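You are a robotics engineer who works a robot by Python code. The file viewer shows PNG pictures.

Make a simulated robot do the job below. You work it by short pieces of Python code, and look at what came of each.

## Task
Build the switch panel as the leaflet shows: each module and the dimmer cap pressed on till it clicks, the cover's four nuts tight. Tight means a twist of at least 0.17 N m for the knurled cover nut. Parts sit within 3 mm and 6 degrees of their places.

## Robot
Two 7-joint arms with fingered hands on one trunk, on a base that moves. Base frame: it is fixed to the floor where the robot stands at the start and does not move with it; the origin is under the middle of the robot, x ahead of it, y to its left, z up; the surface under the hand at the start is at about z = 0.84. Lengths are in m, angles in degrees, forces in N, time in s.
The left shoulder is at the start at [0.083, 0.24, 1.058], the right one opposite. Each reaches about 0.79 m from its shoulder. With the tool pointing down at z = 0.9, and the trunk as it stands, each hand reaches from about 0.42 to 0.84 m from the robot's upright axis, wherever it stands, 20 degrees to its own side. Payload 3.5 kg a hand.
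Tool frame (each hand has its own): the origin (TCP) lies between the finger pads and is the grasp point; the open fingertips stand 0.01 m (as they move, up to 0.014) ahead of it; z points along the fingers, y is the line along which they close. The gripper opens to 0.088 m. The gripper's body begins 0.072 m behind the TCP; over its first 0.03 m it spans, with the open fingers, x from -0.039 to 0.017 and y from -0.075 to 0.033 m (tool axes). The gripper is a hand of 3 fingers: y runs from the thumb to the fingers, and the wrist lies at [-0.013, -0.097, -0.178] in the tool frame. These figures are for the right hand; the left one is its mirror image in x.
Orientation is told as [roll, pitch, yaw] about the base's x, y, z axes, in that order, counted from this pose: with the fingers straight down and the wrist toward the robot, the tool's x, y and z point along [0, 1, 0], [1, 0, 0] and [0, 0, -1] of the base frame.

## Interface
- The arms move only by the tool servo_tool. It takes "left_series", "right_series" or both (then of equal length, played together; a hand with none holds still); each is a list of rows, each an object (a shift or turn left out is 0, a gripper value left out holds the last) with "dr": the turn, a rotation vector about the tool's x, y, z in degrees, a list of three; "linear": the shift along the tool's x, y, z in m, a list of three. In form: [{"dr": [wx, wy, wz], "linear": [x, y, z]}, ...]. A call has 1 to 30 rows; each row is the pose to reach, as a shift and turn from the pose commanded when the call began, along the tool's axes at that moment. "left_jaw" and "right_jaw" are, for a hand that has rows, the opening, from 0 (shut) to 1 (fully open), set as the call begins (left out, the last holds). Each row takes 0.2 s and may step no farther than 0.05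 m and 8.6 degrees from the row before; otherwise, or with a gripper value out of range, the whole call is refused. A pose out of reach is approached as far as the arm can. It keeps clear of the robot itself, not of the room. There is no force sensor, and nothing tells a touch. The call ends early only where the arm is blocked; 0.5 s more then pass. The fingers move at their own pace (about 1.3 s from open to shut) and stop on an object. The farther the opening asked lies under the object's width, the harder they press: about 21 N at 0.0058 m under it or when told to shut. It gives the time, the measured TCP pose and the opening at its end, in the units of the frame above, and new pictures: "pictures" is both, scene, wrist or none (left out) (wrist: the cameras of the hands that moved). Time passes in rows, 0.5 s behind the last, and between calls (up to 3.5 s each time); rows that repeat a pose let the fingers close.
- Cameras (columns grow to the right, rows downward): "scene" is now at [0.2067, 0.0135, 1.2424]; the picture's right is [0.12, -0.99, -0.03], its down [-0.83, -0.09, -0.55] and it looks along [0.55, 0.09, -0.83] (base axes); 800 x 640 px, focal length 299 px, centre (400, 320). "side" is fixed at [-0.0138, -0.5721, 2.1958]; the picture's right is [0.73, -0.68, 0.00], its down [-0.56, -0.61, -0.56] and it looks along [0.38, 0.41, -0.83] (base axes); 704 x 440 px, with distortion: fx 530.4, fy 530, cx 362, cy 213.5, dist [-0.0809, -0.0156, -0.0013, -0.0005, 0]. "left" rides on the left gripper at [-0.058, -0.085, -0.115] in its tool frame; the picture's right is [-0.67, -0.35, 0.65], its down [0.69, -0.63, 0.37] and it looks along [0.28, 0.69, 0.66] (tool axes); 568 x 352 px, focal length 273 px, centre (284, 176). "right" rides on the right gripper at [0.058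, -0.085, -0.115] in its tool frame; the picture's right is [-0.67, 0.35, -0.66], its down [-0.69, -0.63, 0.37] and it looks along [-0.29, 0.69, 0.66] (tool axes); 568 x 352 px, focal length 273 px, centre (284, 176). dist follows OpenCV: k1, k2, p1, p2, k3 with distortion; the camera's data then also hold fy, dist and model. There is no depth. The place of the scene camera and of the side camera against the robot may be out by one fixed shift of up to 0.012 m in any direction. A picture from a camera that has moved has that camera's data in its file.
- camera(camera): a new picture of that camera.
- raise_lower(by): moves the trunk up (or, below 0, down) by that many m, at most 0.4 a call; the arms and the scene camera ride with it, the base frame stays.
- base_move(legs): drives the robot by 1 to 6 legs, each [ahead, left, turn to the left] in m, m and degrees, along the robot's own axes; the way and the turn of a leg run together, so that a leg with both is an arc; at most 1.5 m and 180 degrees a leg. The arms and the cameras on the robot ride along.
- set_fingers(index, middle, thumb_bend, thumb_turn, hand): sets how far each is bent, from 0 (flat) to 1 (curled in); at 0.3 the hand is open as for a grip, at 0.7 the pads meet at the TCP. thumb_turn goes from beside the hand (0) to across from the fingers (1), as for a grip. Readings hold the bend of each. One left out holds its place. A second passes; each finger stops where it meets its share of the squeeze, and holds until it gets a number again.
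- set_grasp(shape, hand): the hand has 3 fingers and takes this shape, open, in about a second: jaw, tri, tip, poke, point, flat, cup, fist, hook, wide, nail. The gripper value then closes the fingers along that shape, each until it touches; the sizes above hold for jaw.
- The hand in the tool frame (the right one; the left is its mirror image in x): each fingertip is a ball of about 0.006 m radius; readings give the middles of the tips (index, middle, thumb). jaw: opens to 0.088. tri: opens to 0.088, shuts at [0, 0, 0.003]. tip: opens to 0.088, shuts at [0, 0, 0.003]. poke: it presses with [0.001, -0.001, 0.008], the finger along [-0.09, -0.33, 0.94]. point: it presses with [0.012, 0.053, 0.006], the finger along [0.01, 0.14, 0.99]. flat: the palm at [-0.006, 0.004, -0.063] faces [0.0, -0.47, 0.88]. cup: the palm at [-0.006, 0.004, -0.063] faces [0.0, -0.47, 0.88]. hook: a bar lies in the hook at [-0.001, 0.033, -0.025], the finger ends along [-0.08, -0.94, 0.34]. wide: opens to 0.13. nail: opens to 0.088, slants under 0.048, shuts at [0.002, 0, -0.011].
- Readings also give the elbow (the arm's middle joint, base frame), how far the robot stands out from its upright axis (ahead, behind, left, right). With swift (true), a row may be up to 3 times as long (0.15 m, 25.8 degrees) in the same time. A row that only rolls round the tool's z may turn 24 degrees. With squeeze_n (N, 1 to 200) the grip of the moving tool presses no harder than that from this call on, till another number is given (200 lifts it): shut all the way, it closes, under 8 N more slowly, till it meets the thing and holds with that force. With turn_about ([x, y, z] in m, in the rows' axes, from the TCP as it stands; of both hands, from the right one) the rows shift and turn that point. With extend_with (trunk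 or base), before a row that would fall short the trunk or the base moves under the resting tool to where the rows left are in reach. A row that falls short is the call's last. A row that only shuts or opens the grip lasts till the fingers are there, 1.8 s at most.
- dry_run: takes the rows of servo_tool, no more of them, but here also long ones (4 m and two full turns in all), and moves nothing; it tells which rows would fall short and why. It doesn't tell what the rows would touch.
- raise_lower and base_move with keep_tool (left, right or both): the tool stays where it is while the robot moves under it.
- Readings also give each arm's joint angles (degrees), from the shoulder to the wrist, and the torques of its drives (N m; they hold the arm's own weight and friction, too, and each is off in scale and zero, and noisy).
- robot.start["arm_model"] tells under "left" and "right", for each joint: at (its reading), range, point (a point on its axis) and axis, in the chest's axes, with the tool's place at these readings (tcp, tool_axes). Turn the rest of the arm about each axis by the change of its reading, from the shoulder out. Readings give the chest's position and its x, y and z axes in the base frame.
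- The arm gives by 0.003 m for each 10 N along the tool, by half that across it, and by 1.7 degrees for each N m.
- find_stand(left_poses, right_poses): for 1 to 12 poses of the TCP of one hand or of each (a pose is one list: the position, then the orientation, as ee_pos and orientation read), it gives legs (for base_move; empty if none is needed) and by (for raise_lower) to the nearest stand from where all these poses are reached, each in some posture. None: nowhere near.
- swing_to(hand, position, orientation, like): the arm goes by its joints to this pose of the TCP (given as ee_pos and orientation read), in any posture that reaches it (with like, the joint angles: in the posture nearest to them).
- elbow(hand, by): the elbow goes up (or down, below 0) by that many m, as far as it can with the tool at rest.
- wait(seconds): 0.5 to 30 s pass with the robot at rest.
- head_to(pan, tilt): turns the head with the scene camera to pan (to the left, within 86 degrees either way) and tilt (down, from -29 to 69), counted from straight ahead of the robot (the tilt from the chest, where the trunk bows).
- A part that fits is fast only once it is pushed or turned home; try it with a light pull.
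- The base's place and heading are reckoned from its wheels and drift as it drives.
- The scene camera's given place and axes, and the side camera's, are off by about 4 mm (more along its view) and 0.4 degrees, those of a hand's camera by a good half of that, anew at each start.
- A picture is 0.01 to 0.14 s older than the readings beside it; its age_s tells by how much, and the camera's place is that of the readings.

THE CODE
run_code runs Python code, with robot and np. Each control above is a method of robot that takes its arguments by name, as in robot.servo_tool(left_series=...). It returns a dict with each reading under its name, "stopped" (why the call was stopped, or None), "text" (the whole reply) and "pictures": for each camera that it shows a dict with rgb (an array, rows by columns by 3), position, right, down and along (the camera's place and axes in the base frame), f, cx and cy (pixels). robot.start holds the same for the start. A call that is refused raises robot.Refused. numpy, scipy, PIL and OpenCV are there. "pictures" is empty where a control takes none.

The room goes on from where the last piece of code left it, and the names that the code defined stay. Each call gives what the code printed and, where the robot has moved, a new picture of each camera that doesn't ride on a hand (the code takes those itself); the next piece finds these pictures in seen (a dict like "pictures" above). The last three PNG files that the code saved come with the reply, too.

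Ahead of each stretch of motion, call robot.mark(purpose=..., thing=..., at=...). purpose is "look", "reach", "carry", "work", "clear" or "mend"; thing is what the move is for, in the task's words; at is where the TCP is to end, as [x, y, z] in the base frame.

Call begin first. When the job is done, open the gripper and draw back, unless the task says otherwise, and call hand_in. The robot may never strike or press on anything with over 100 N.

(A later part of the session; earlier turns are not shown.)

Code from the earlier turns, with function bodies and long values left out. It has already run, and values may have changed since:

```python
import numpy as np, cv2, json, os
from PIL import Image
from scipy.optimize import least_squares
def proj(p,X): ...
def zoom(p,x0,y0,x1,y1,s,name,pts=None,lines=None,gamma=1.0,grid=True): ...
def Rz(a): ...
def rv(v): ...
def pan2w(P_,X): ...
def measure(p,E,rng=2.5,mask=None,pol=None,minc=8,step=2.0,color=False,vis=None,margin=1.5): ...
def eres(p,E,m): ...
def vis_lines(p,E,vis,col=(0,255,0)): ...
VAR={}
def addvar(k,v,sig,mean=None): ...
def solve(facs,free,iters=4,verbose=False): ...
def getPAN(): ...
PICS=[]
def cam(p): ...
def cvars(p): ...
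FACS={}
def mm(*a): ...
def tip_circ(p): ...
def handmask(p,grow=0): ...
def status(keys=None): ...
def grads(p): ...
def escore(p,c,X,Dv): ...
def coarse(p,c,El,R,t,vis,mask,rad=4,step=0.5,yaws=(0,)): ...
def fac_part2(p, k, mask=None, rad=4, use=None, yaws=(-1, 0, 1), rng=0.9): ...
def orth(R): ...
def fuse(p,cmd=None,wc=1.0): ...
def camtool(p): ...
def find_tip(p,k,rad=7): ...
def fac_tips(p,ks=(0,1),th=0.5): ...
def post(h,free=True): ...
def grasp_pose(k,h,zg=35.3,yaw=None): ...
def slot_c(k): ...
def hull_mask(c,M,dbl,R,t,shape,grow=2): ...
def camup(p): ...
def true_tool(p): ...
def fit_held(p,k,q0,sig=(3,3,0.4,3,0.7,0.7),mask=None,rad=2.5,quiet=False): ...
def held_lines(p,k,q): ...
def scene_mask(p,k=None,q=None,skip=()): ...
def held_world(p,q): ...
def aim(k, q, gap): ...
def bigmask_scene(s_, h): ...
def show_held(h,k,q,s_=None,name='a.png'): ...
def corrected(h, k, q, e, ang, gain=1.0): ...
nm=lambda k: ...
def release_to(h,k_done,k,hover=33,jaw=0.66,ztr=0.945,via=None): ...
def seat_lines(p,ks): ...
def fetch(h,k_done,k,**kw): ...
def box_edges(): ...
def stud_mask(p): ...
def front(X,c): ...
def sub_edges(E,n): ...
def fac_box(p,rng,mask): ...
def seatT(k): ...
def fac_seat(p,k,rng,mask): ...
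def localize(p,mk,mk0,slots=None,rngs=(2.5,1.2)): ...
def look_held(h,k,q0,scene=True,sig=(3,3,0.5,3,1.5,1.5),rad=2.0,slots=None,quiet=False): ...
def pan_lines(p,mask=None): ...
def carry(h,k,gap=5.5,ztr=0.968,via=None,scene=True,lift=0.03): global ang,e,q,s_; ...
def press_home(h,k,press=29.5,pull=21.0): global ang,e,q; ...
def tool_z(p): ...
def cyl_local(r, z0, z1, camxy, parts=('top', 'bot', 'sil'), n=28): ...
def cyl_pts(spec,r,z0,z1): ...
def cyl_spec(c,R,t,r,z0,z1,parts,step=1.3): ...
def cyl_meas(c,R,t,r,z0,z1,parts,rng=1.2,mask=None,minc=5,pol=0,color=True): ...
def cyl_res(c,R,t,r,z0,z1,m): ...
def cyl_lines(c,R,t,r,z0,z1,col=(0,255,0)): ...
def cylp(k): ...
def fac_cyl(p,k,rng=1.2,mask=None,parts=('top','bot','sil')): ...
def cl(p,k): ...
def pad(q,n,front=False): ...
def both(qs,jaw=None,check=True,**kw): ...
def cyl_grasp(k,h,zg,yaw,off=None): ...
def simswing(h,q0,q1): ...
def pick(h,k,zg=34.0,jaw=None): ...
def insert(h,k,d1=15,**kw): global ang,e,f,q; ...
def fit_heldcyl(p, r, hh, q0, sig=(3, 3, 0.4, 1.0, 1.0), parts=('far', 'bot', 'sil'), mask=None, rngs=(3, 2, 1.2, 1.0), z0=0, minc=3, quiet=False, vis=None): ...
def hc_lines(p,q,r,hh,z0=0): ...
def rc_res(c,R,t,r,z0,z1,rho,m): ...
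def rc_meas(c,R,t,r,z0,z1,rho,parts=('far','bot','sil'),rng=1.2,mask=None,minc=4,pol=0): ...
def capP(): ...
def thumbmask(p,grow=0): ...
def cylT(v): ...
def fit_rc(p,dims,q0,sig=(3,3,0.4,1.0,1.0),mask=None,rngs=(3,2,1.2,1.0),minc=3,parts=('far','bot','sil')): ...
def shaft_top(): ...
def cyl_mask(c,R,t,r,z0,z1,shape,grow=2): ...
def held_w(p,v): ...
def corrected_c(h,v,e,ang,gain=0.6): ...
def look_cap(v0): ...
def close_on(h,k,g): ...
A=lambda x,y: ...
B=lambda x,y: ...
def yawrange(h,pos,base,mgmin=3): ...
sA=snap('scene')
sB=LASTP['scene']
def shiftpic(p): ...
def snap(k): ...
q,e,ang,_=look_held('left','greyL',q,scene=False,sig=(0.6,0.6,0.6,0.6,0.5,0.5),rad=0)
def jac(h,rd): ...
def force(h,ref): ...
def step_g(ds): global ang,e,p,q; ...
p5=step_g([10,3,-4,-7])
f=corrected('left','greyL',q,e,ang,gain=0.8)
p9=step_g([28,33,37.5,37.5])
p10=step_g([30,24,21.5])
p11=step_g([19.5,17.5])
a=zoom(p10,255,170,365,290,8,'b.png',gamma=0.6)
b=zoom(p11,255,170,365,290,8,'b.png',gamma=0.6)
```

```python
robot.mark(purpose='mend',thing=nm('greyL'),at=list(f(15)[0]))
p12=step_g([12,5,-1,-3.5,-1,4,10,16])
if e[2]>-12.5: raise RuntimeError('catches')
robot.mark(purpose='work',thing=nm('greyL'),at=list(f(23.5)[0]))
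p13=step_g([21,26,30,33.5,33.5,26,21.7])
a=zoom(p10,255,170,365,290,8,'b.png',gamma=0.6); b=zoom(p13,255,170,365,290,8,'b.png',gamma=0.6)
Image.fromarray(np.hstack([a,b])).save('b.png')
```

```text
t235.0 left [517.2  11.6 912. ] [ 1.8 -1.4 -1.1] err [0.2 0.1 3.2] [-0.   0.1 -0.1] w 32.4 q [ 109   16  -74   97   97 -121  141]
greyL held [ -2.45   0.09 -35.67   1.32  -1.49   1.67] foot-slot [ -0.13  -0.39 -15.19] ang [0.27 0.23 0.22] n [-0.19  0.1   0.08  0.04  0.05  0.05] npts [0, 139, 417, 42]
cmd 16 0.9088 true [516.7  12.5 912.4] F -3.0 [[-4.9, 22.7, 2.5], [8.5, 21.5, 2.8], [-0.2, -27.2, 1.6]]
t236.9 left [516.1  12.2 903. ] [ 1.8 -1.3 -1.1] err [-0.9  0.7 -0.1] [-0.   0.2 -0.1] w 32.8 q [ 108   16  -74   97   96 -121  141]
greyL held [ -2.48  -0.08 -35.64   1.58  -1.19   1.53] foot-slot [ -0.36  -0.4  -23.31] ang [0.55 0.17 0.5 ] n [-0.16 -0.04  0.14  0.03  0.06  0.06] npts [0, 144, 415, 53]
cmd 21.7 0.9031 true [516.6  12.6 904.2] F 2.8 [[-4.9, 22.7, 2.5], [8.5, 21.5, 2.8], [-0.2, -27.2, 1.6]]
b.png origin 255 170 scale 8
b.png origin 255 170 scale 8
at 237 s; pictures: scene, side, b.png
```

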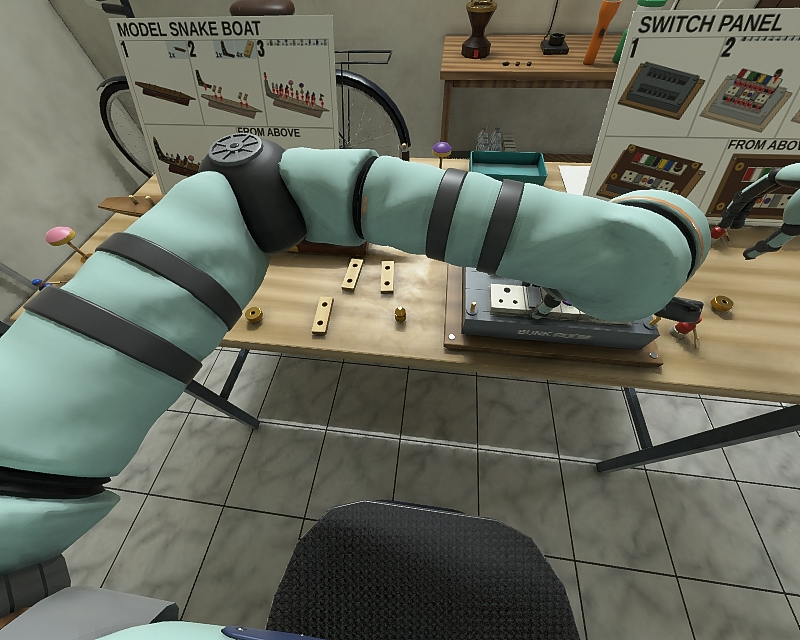

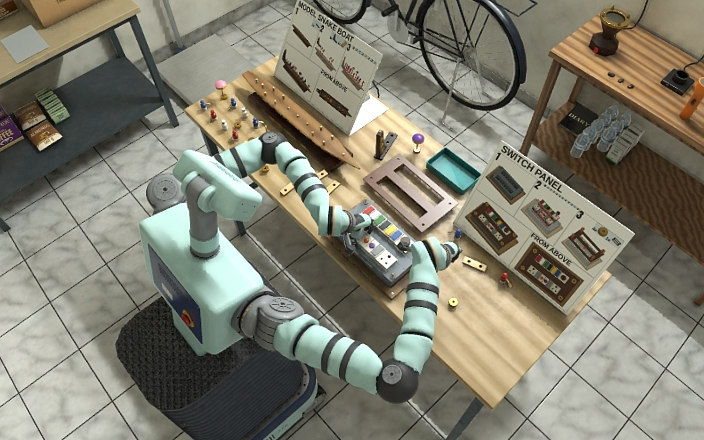

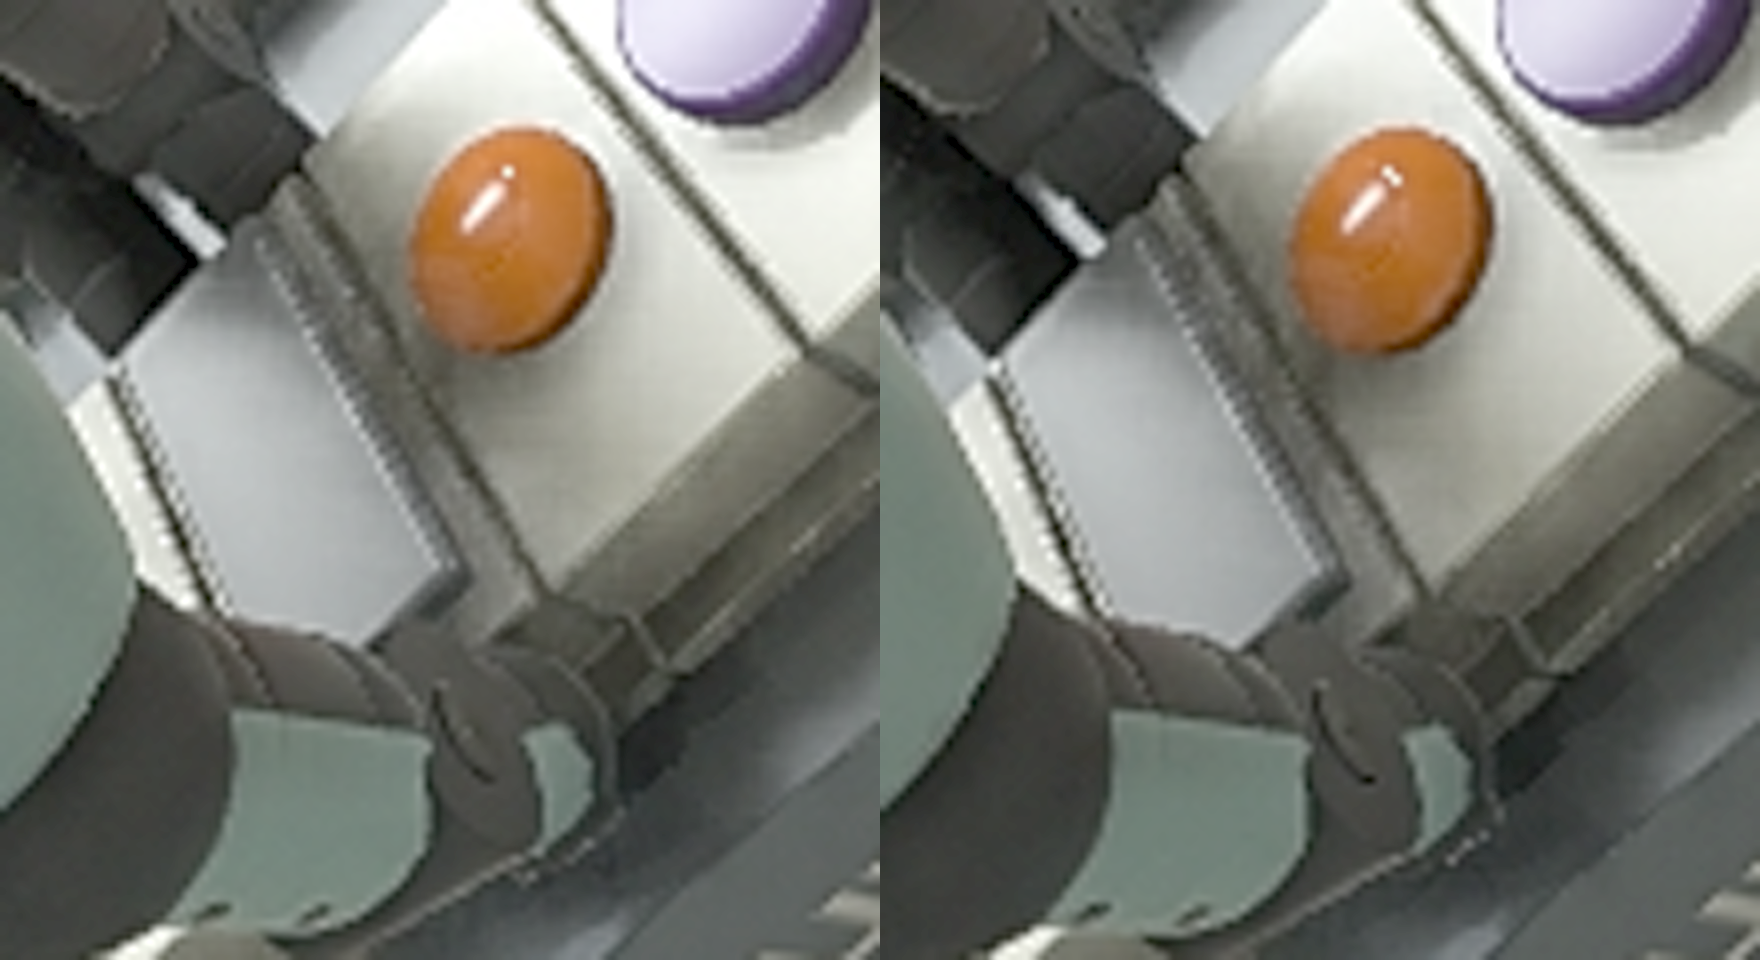

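```python
ims=[]
c0=slot_c('dimmer')
for i in [99,100,101,112,115,123,p5['_id'],sB['_id']]:
    p=PICS[i]; u=proj(cam(p),np.array([c0+[0,0,20]])/1000)[0]; print(i,p['_cam'],u.round(0),np.round(cam(p)['position'],3))
```

```text
99 right [272. 231.] [ 0.502 -0.024  1.033]
100 right [279. 229.] [ 0.502 -0.024  1.026]
101 right [276. 229.] [ 0.502 -0.025  1.029]
112 left [494.  71.] [ 0.5   -0.025  1.048]
115 left [480.  23.] [ 0.5   -0.028  1.016]
123 left [370.  60.] [ 0.425 -0.046  1.048]
133 left [368.  66.] [ 0.423 -0.046  1.048]
119 scene [603. 262.] [0.243 0.157 1.24 ]
at 237 s; pictures: none, as the robot has not moved
```

```python
P_=getPAN(); sh=pan2w(P_,[0,0,0])*1000
cc=slot_c('dimmer')+[VAR['shoff'][0],VAR['shoff'][1],0]; r_,h_,rho_=VAR['capr']; ims=[]
ztop_mod=VAR['pan'][2]-VAR['mod'][2]+VAR['mod'][7]; print('dimmer face z',ztop_mod)
for i in [100,101,105,107,112,114,123,133,p13['_id'],sB['_id']]:
    p=PICS[i]; c=cam(p); u=proj(c,np.array([cc+[0,0,20]])/1000)[0]
    if not(20<u[0]<p['rgb'].shape[1]-20 and 15<u[1]): print(i,'out'); continue
    mk=thumbmask(p) if p['_cam']=='right' else (handmask(p) if p['_cam']=='left' else None)
    z=905.0
    for rg in(2,1.2,1.0):
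        m=rc_meas(c,np.eye(3),np.r_[cc[:2],z],r_,0,h_,rho_,parts=('bot',) if p['_cam']=='right' else ('far','bot'),rng=rg,mask=mk,minc=6)
        o=least_squares(lambda v: rc_res(c,np.eye(3),np.r_[cc[:2],v[0]],r_,0,h_,rho_,m),[z],loss='cauchy',f_scale=0.4); z=o.x[0]
    print(i,p['_cam'],'cap bottom z %.2f'%z,len(m['S']),'rms %.2f'%np.std(o.fun))
    if i in(100,101,112,123):
        ims.append(zoom(p,u[0]-50,max(0,u[1]-45),u[0]+50,max(0,u[1]-45)+100,7,'a.png',gamma=0.6,lines=pan_lines(p)))
Image.fromarray(np.vstack([np.hstack(ims[:2]),np.hstack(ims[2:4])])).save('a.png')
```

```text
dimmer face z 904.447815922495
100 right cap bottom z 905.11 21 rms 0.15
a.png origin 228 184 scale 7
101 right cap bottom z 905.30 21 rms 0.19
a.png origin 226 184 scale 7
105 left cap bottom z 905.02 48 rms 0.47
107 out
112 left cap bottom z 905.76 73 rms 0.43
a.png origin 444 25 scale 7
114 left cap bottom z 904.74 74 rms 0.36
123 left cap bottom z 905.05 74 rms 0.37
a.png origin 320 15 scale 7
133 left cap bottom z 905.14 75 rms 0.31
141 left cap bottom z 905.12 74 rms 0.33
119 scene cap bottom z 905.17 34 rms 0.23
at 237 s; pictures: a.png
```

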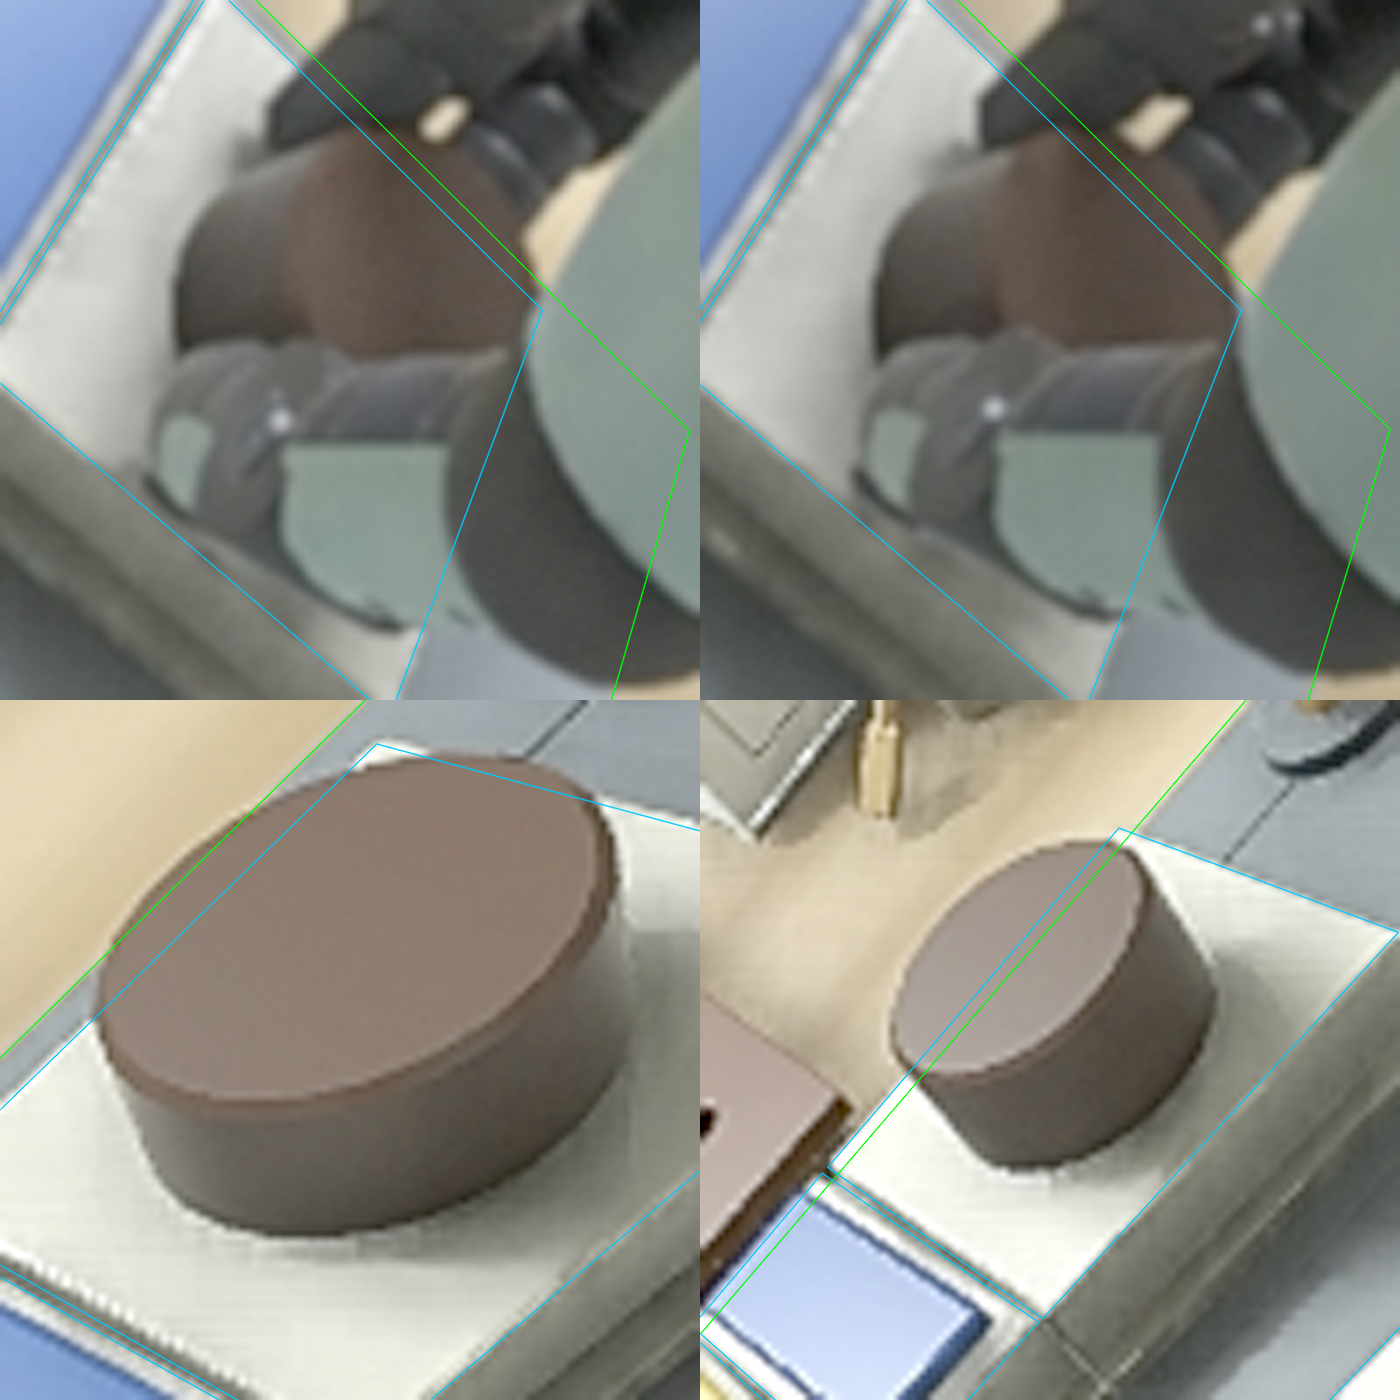

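```python
addvar('cov',[753,48.5,863,-1.3],[10,10,3,3]); addvar('covd',[80,133,3,37.1,22,93,58,116,3.3],[5,5,1,2,2,3,3,3,1])
def cov_local(d=None):
    a,b,t,wc,wx,wy,hx,hy,hr=VAR['covd'] if d is None else d; E=[]
    def rect(x0,x1,y0,y1,z): 
        c=[(x0,y0,z),(x1,y0,z),(x1,y1,z),(x0,y1,z)]; return [(c[i],c[(i+1)%4]) for i in range(4)]
    for z in(0,-t): E+=rect(-a,a,-b,b,z)+rect(-wc-wx,-wc+wx,-wy,wy,z)+rect(wc-wx,wc+wx,-wy,wy,z)
    for sx in(-1,1):
        for sy in(-1,1):
            an=np.linspace(0,2*np.pi,13); c=np.stack([sx*hx+hr*np.cos(an),sy*hy+hr*np.sin(an),0*an],1); E+=[(c[i],c[i+1]) for i in range(12)]
    return np.array(E,float)
def covT(v=None):
    v=VAR['cov'] if v is None else v
    return (Rz(v[3])@rv([v[4],v[5],0]) if len(v)>4 else Rz(v[3])),np.array(v[:3])
def cov_edges(v=None):
    R,t=covT(v); return (cov_local()@R.T+t)/1000
def cov_use(c,v=None):
    # top edges always; bottom edges only where their wall faces the camera
    R,t=covT(v); o=(c['position']*1000-t)@R; E=cov_local(); use=list(range(12))
    for i in range(12,24):
        d=E[i,1]-E[i,0]; n=np.array([d[1],-d[0],0])*(1 if i<16 else -1)
        if n@(o-E[i,0])>0: use.append(i)
    return use
def cov_lines(p,v=None,col=(0,255,0)):
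    c=cam(p); E=cov_edges(v); return vis_lines(c,E[cov_use(c,v)+list(range(24,72))],front,col)
a=zoom(sB,405,170,595,260,9,'a.png',lines=cov_lines(sB),gamma=0.8); b=zoom(sA,335,158,525,248,9,'a.png',lines=cov_lines(sA),gamma=0.8)
Image.fromarray(np.vstack([a,b])).save('a.png')
for p in PICS:
    if p['_cam'] in('left','right'):
        uv=proj(cam(p),cov_edges()[:4,0]); ins=((uv[:,0]>0)&(uv[:,0]<568)&(uv[:,1]>0)&(uv[:,1]<352)).sum()
        if ins>=2: print(p['_id'],p['_cam'],ins,end='; ')
```

```text
a.png origin 405 170 scale 9
a.png origin 335 158 scale 9
2 right 4; 3 left 2; 4 right 2; 15 right 2; 17 right 2; 19 right 2; 21 right 2; 26 right 2; 28 right 2; 29 right 2; 33 right 2; 35 right 2; 36 right 2; 40 right 2; 42 right 2; 43 right 2; 47 right 2; 49 right 2; 50 right 2; 54 right 2; 56 right 2; 57 right 2; 61 right 2; 63 right 2; 64 right 2; 69 right 3; 71 right 3; 72 right 2; 73 right 2; 77 right 4; 79 right 4; 80 right 4; 87 left 2; 88 left 2; 89 left 4; 92 left 4; 93 left 4; 97 right 2; 99 right 2; 100 right 2; 101 right 2; 105 left 4; 107 left 3; 108 left 3; 112 left 4; 114 left 4; 115 left 4; 123 left 4; 125 left 4; 126 left 4; 127 left 4; 129 left 4; 131 left 4; 132 left 4; 133 left 4; 134 left 4; 135 left 4; 136 left 4; 137 left 4; 138 left 4; 139 left 4; 140 left 4; 141 left 4;
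at 237 s; pictures: a.png
```

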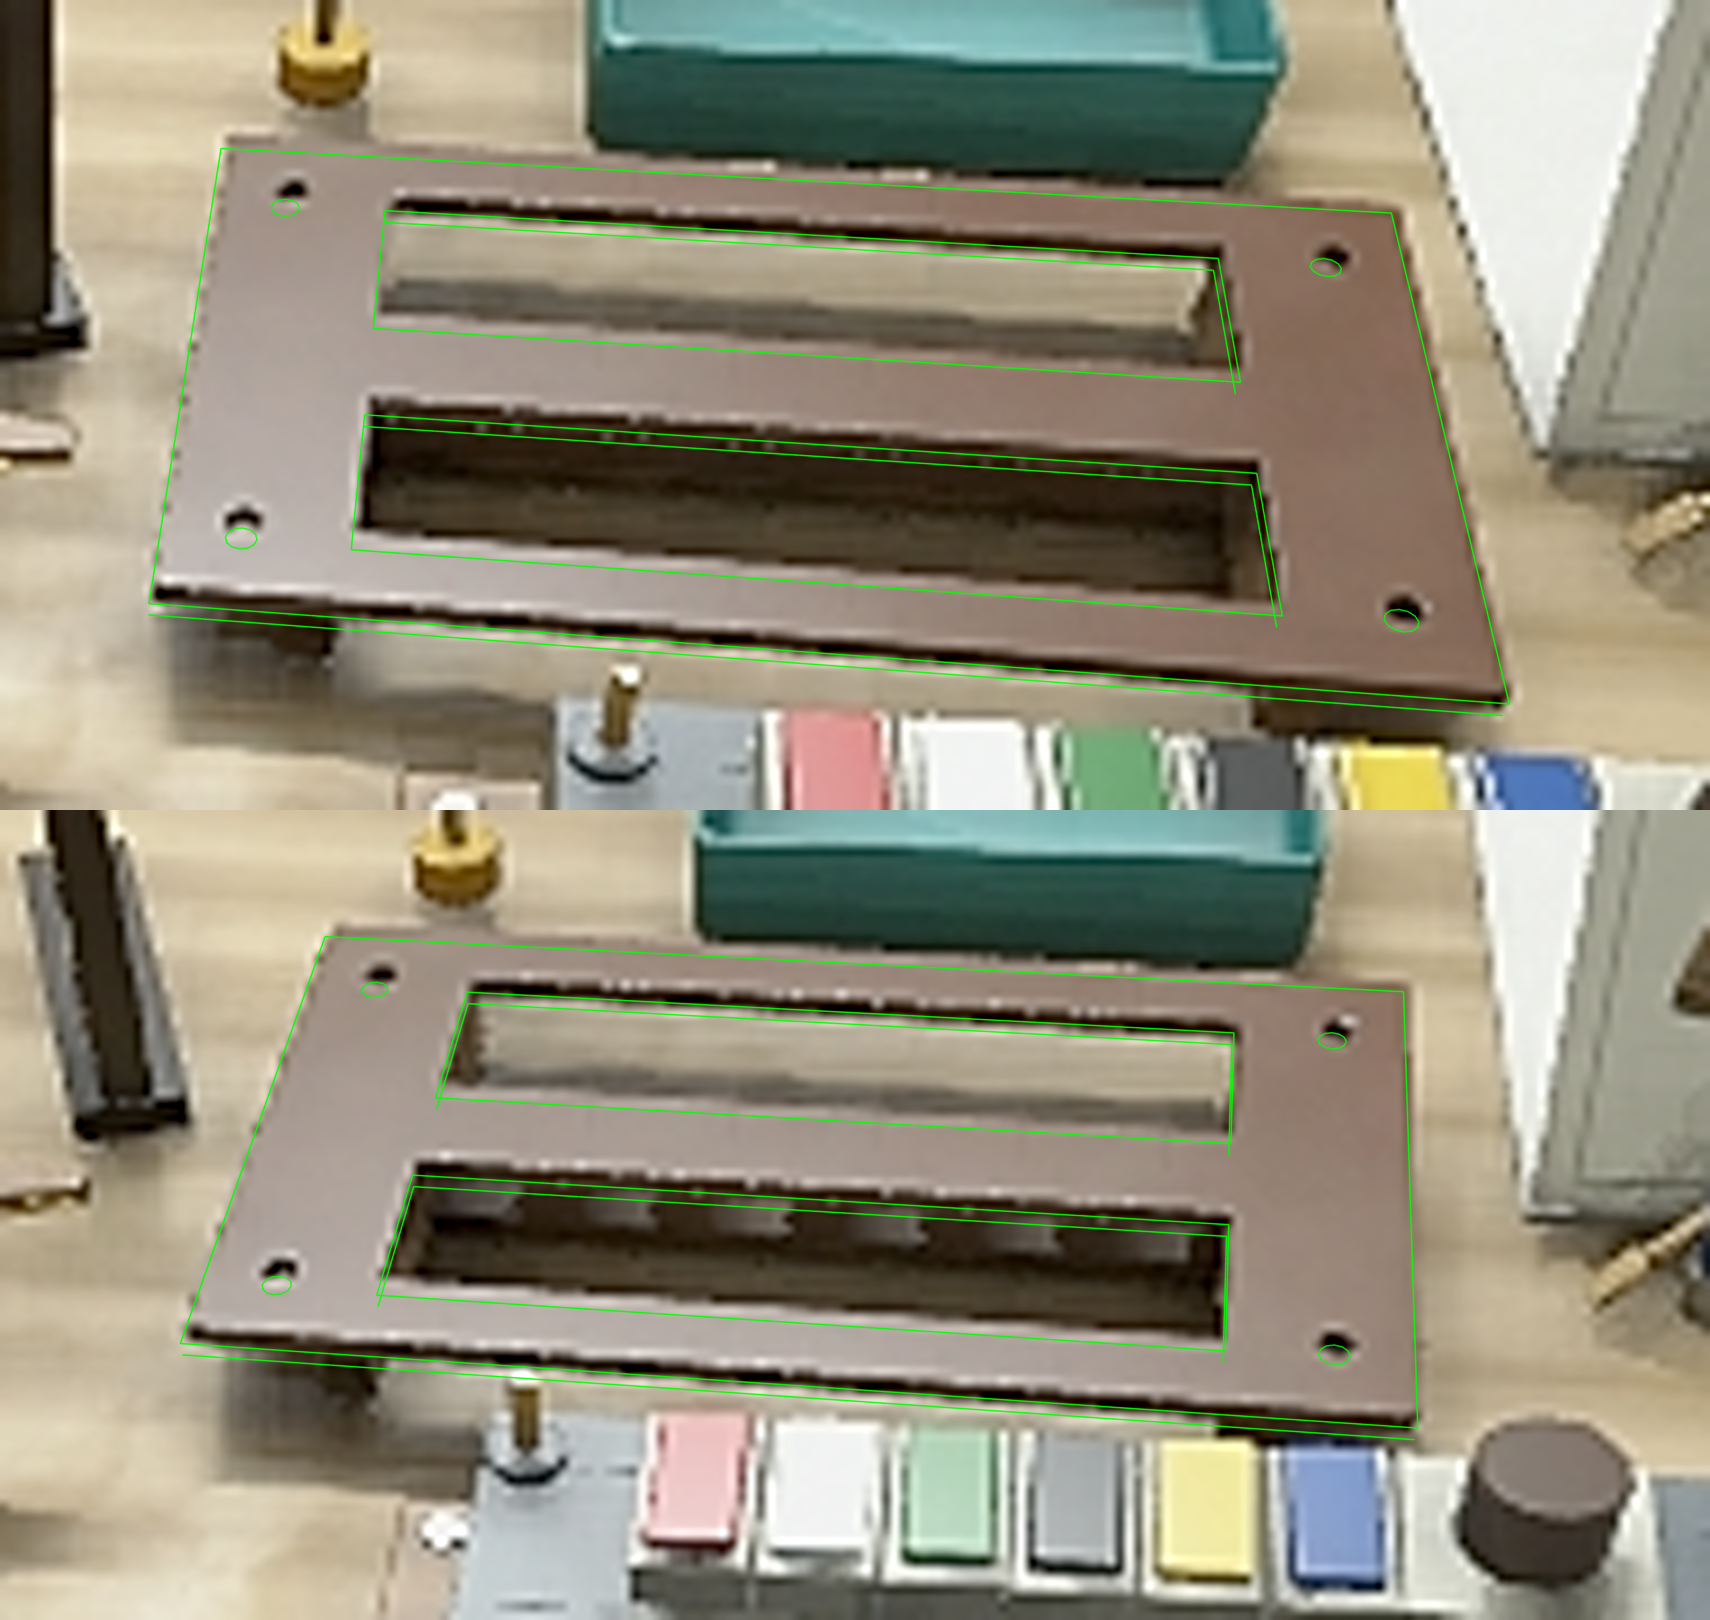

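```python
VAR['cov'][:]=[757.5,47.5,863.5,-1.2]
def fac_cov(p,rng,mask=None,v=None,key='cov',minc=10,use=None,T=None):
    c=cam(p); Ef=(lambda: cov_edges(VAR[key])) if T is None else (lambda: cov_edges(T()))
    E=Ef(); vv=VAR[key] if T is None else T(); us=cov_use(c,vv) if use is None else use
    # where a wall is seen, keep its edges only if it is wide enough in the picture
    m=measure(c,E[:24],rng,mask,minc=minc,color=True,vis=front,step=3,margin=2.5); ok=np.isin(m['I'],us); m={a:x[ok] for a,x in m.items()}
    F=dict(vars=cvars(p)+[key,'covd'],f=lambda: eres(cam(p),Ef(),m),sig=1.0,m=m,p=p); FACS[(p['_id'],key)]=F; return F
def occ_mask(p):
    m=scene_mask(p).astype(np.uint8); c=cam(p); P_=getPAN(); bx,by=VAR['box']
    for B in ([(sx*bx,sy*by,z) for sx in(-1,1) for sy in(-1,1) for z in(0,-45)],[(37+sx*16,-69+sy*16,z) for sx in(-1,1) for sy in(-1,1) for z in(10,30)]):
        X=pan2w(P_,B)
        if front(X,c).all(): cv2.fillConvexPoly(m,cv2.convexHull(np.clip(proj(c,X),-5000,5000).astype(np.int32)),1)
    return cv2.dilate(m,np.ones((5,5),np.uint8))
ids=[sA['_id'],sB['_id'],0,77,80,89,93,112,115,123,141,105]
MK={i:occ_mask(PICS[i]) for i in ids}
Fs=[fac_cov(PICS[i],1.2,MK[i],use=[0,1,2,4,5,6,7,8,9,10,11,3]) for i in ids[:3]]; solve(Fs,['cov']); print(VAR['cov'])
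for rg in(1.5,1.0,0.8):
    Fs=[fac_cov(PICS[i],rg if PICS[i]['_cam']!='scene' else min(rg,0.8),MK[i]) for i in ids]; sd=solve(Fs,['cov','covd']); print(VAR['cov'].round(2),VAR['covd'].round(2))
print([(F['p']['_id'],len(F['m']['I']),round(float(np.std(F['f']())),2),round(float(np.mean(F['f']())),2)) for F in Fs])
zoom(PICS[112],0,0,400,260,4,'a.png',lines=cov_lines(PICS[112]),gamma=0.8); zoom(PICS[77],150,0,568,260,4,'b.png',lines=cov_lines(PICS[77]),gamma=0.8)
```

```text
[755.6629  47.7418 864.5661  -1.7933]
[755.18  47.82 865.22  -1.69] [ 80.26 132.79   3.89  37.11  21.88  92.63  58.   116.     3.3 ]
[755.13  47.82 865.27  -1.69] [ 80.23 132.77   3.94  37.11  21.88  92.59  58.   116.     3.3 ]
[755.11  47.81 865.27  -1.69] [ 80.23 132.76   3.95  37.11  21.88  92.56  58.   116.     3.3 ]
[(118, 265, 0.28, -0.01), (119, 338, 0.27, -0.0), (0, 221, 0.27, -0.01), (77, 323, 0.25, 0.0), (80, 358, 0.24, -0.01), (89, 127, 0.29, -0.11), (93, 144, 0.29, -0.11), (112, 342, 0.25, 0.01), (115, 356, 0.3, -0.07), (123, 191, 0.17, 0.13), (141, 200, 0.2, 0.09), (105, 279, 0.22, 0.17)]
a.png origin 0 0 scale 4
b.png origin 150 0 scale 4
at 237 s; pictures: a.png, b.png
```

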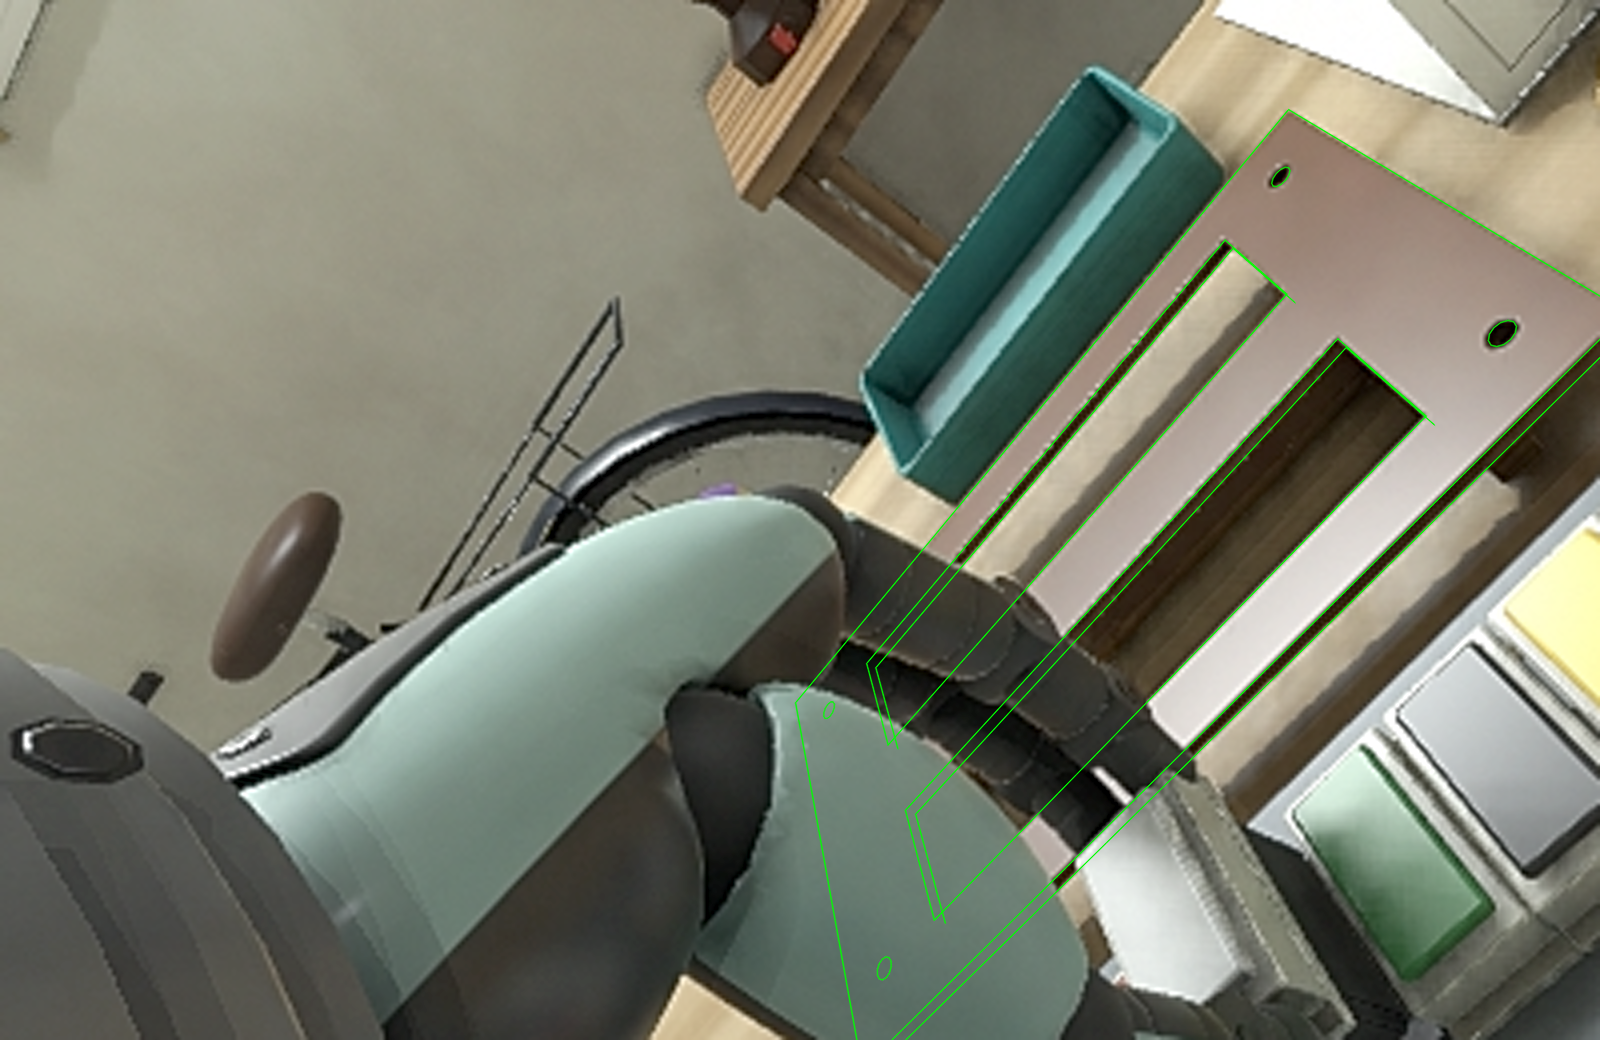

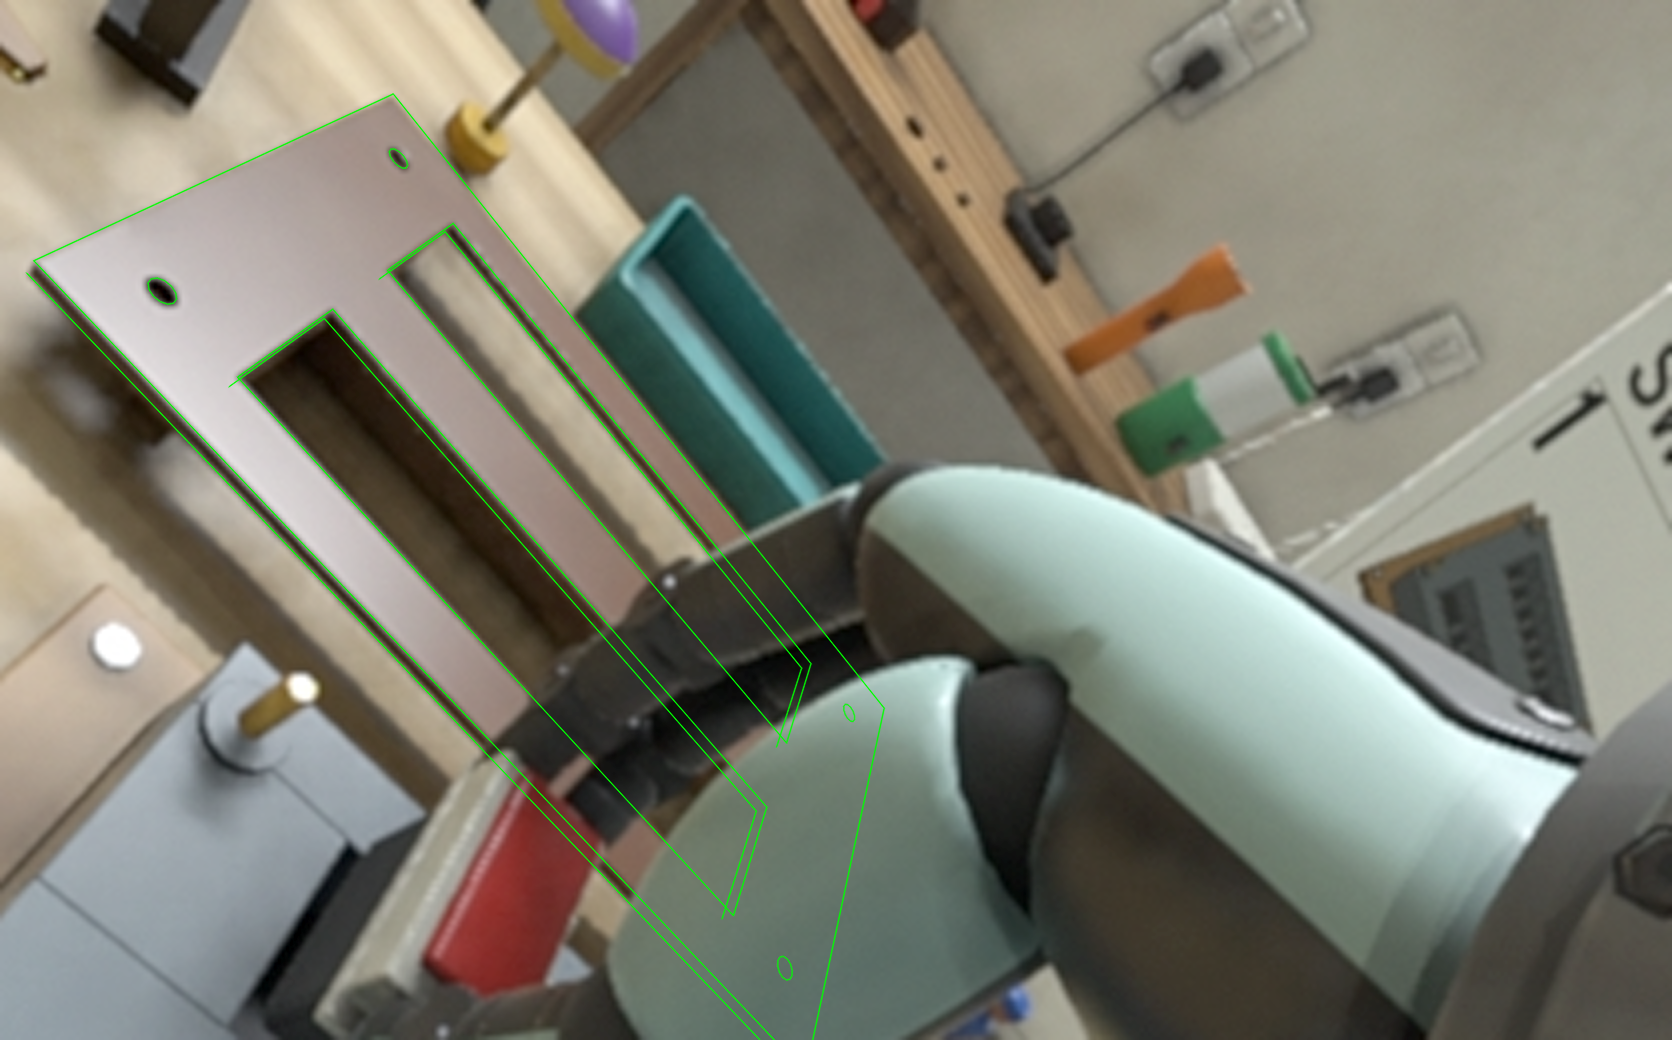

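```python
a=zoom(sB,560,0,700,270,5,'a.png'); b=zoom(sA,480,0,620,270,5,'a.png'); Image.fromarray(np.hstack([a,b])).save('a.png')
a=zoom(sB,360,130,470,250,7,'b.png'); b=zoom(sA,290,120,400,240,7,'b.png'); Image.fromarray(np.hstack([a,b])).save('b.png')
sd_=snap('side'); zoom(sd_,330,110,530,270,7,'c.png',lines=cov_lines(sd_))
```

```text
a.png origin 560 0 scale 5
a.png origin 480 0 scale 5
b.png origin 360 130 scale 7
b.png origin 290 120 scale 7
c.png origin 330 110 scale 7
at 237 s; pictures: a.png, b.png, c.png
```

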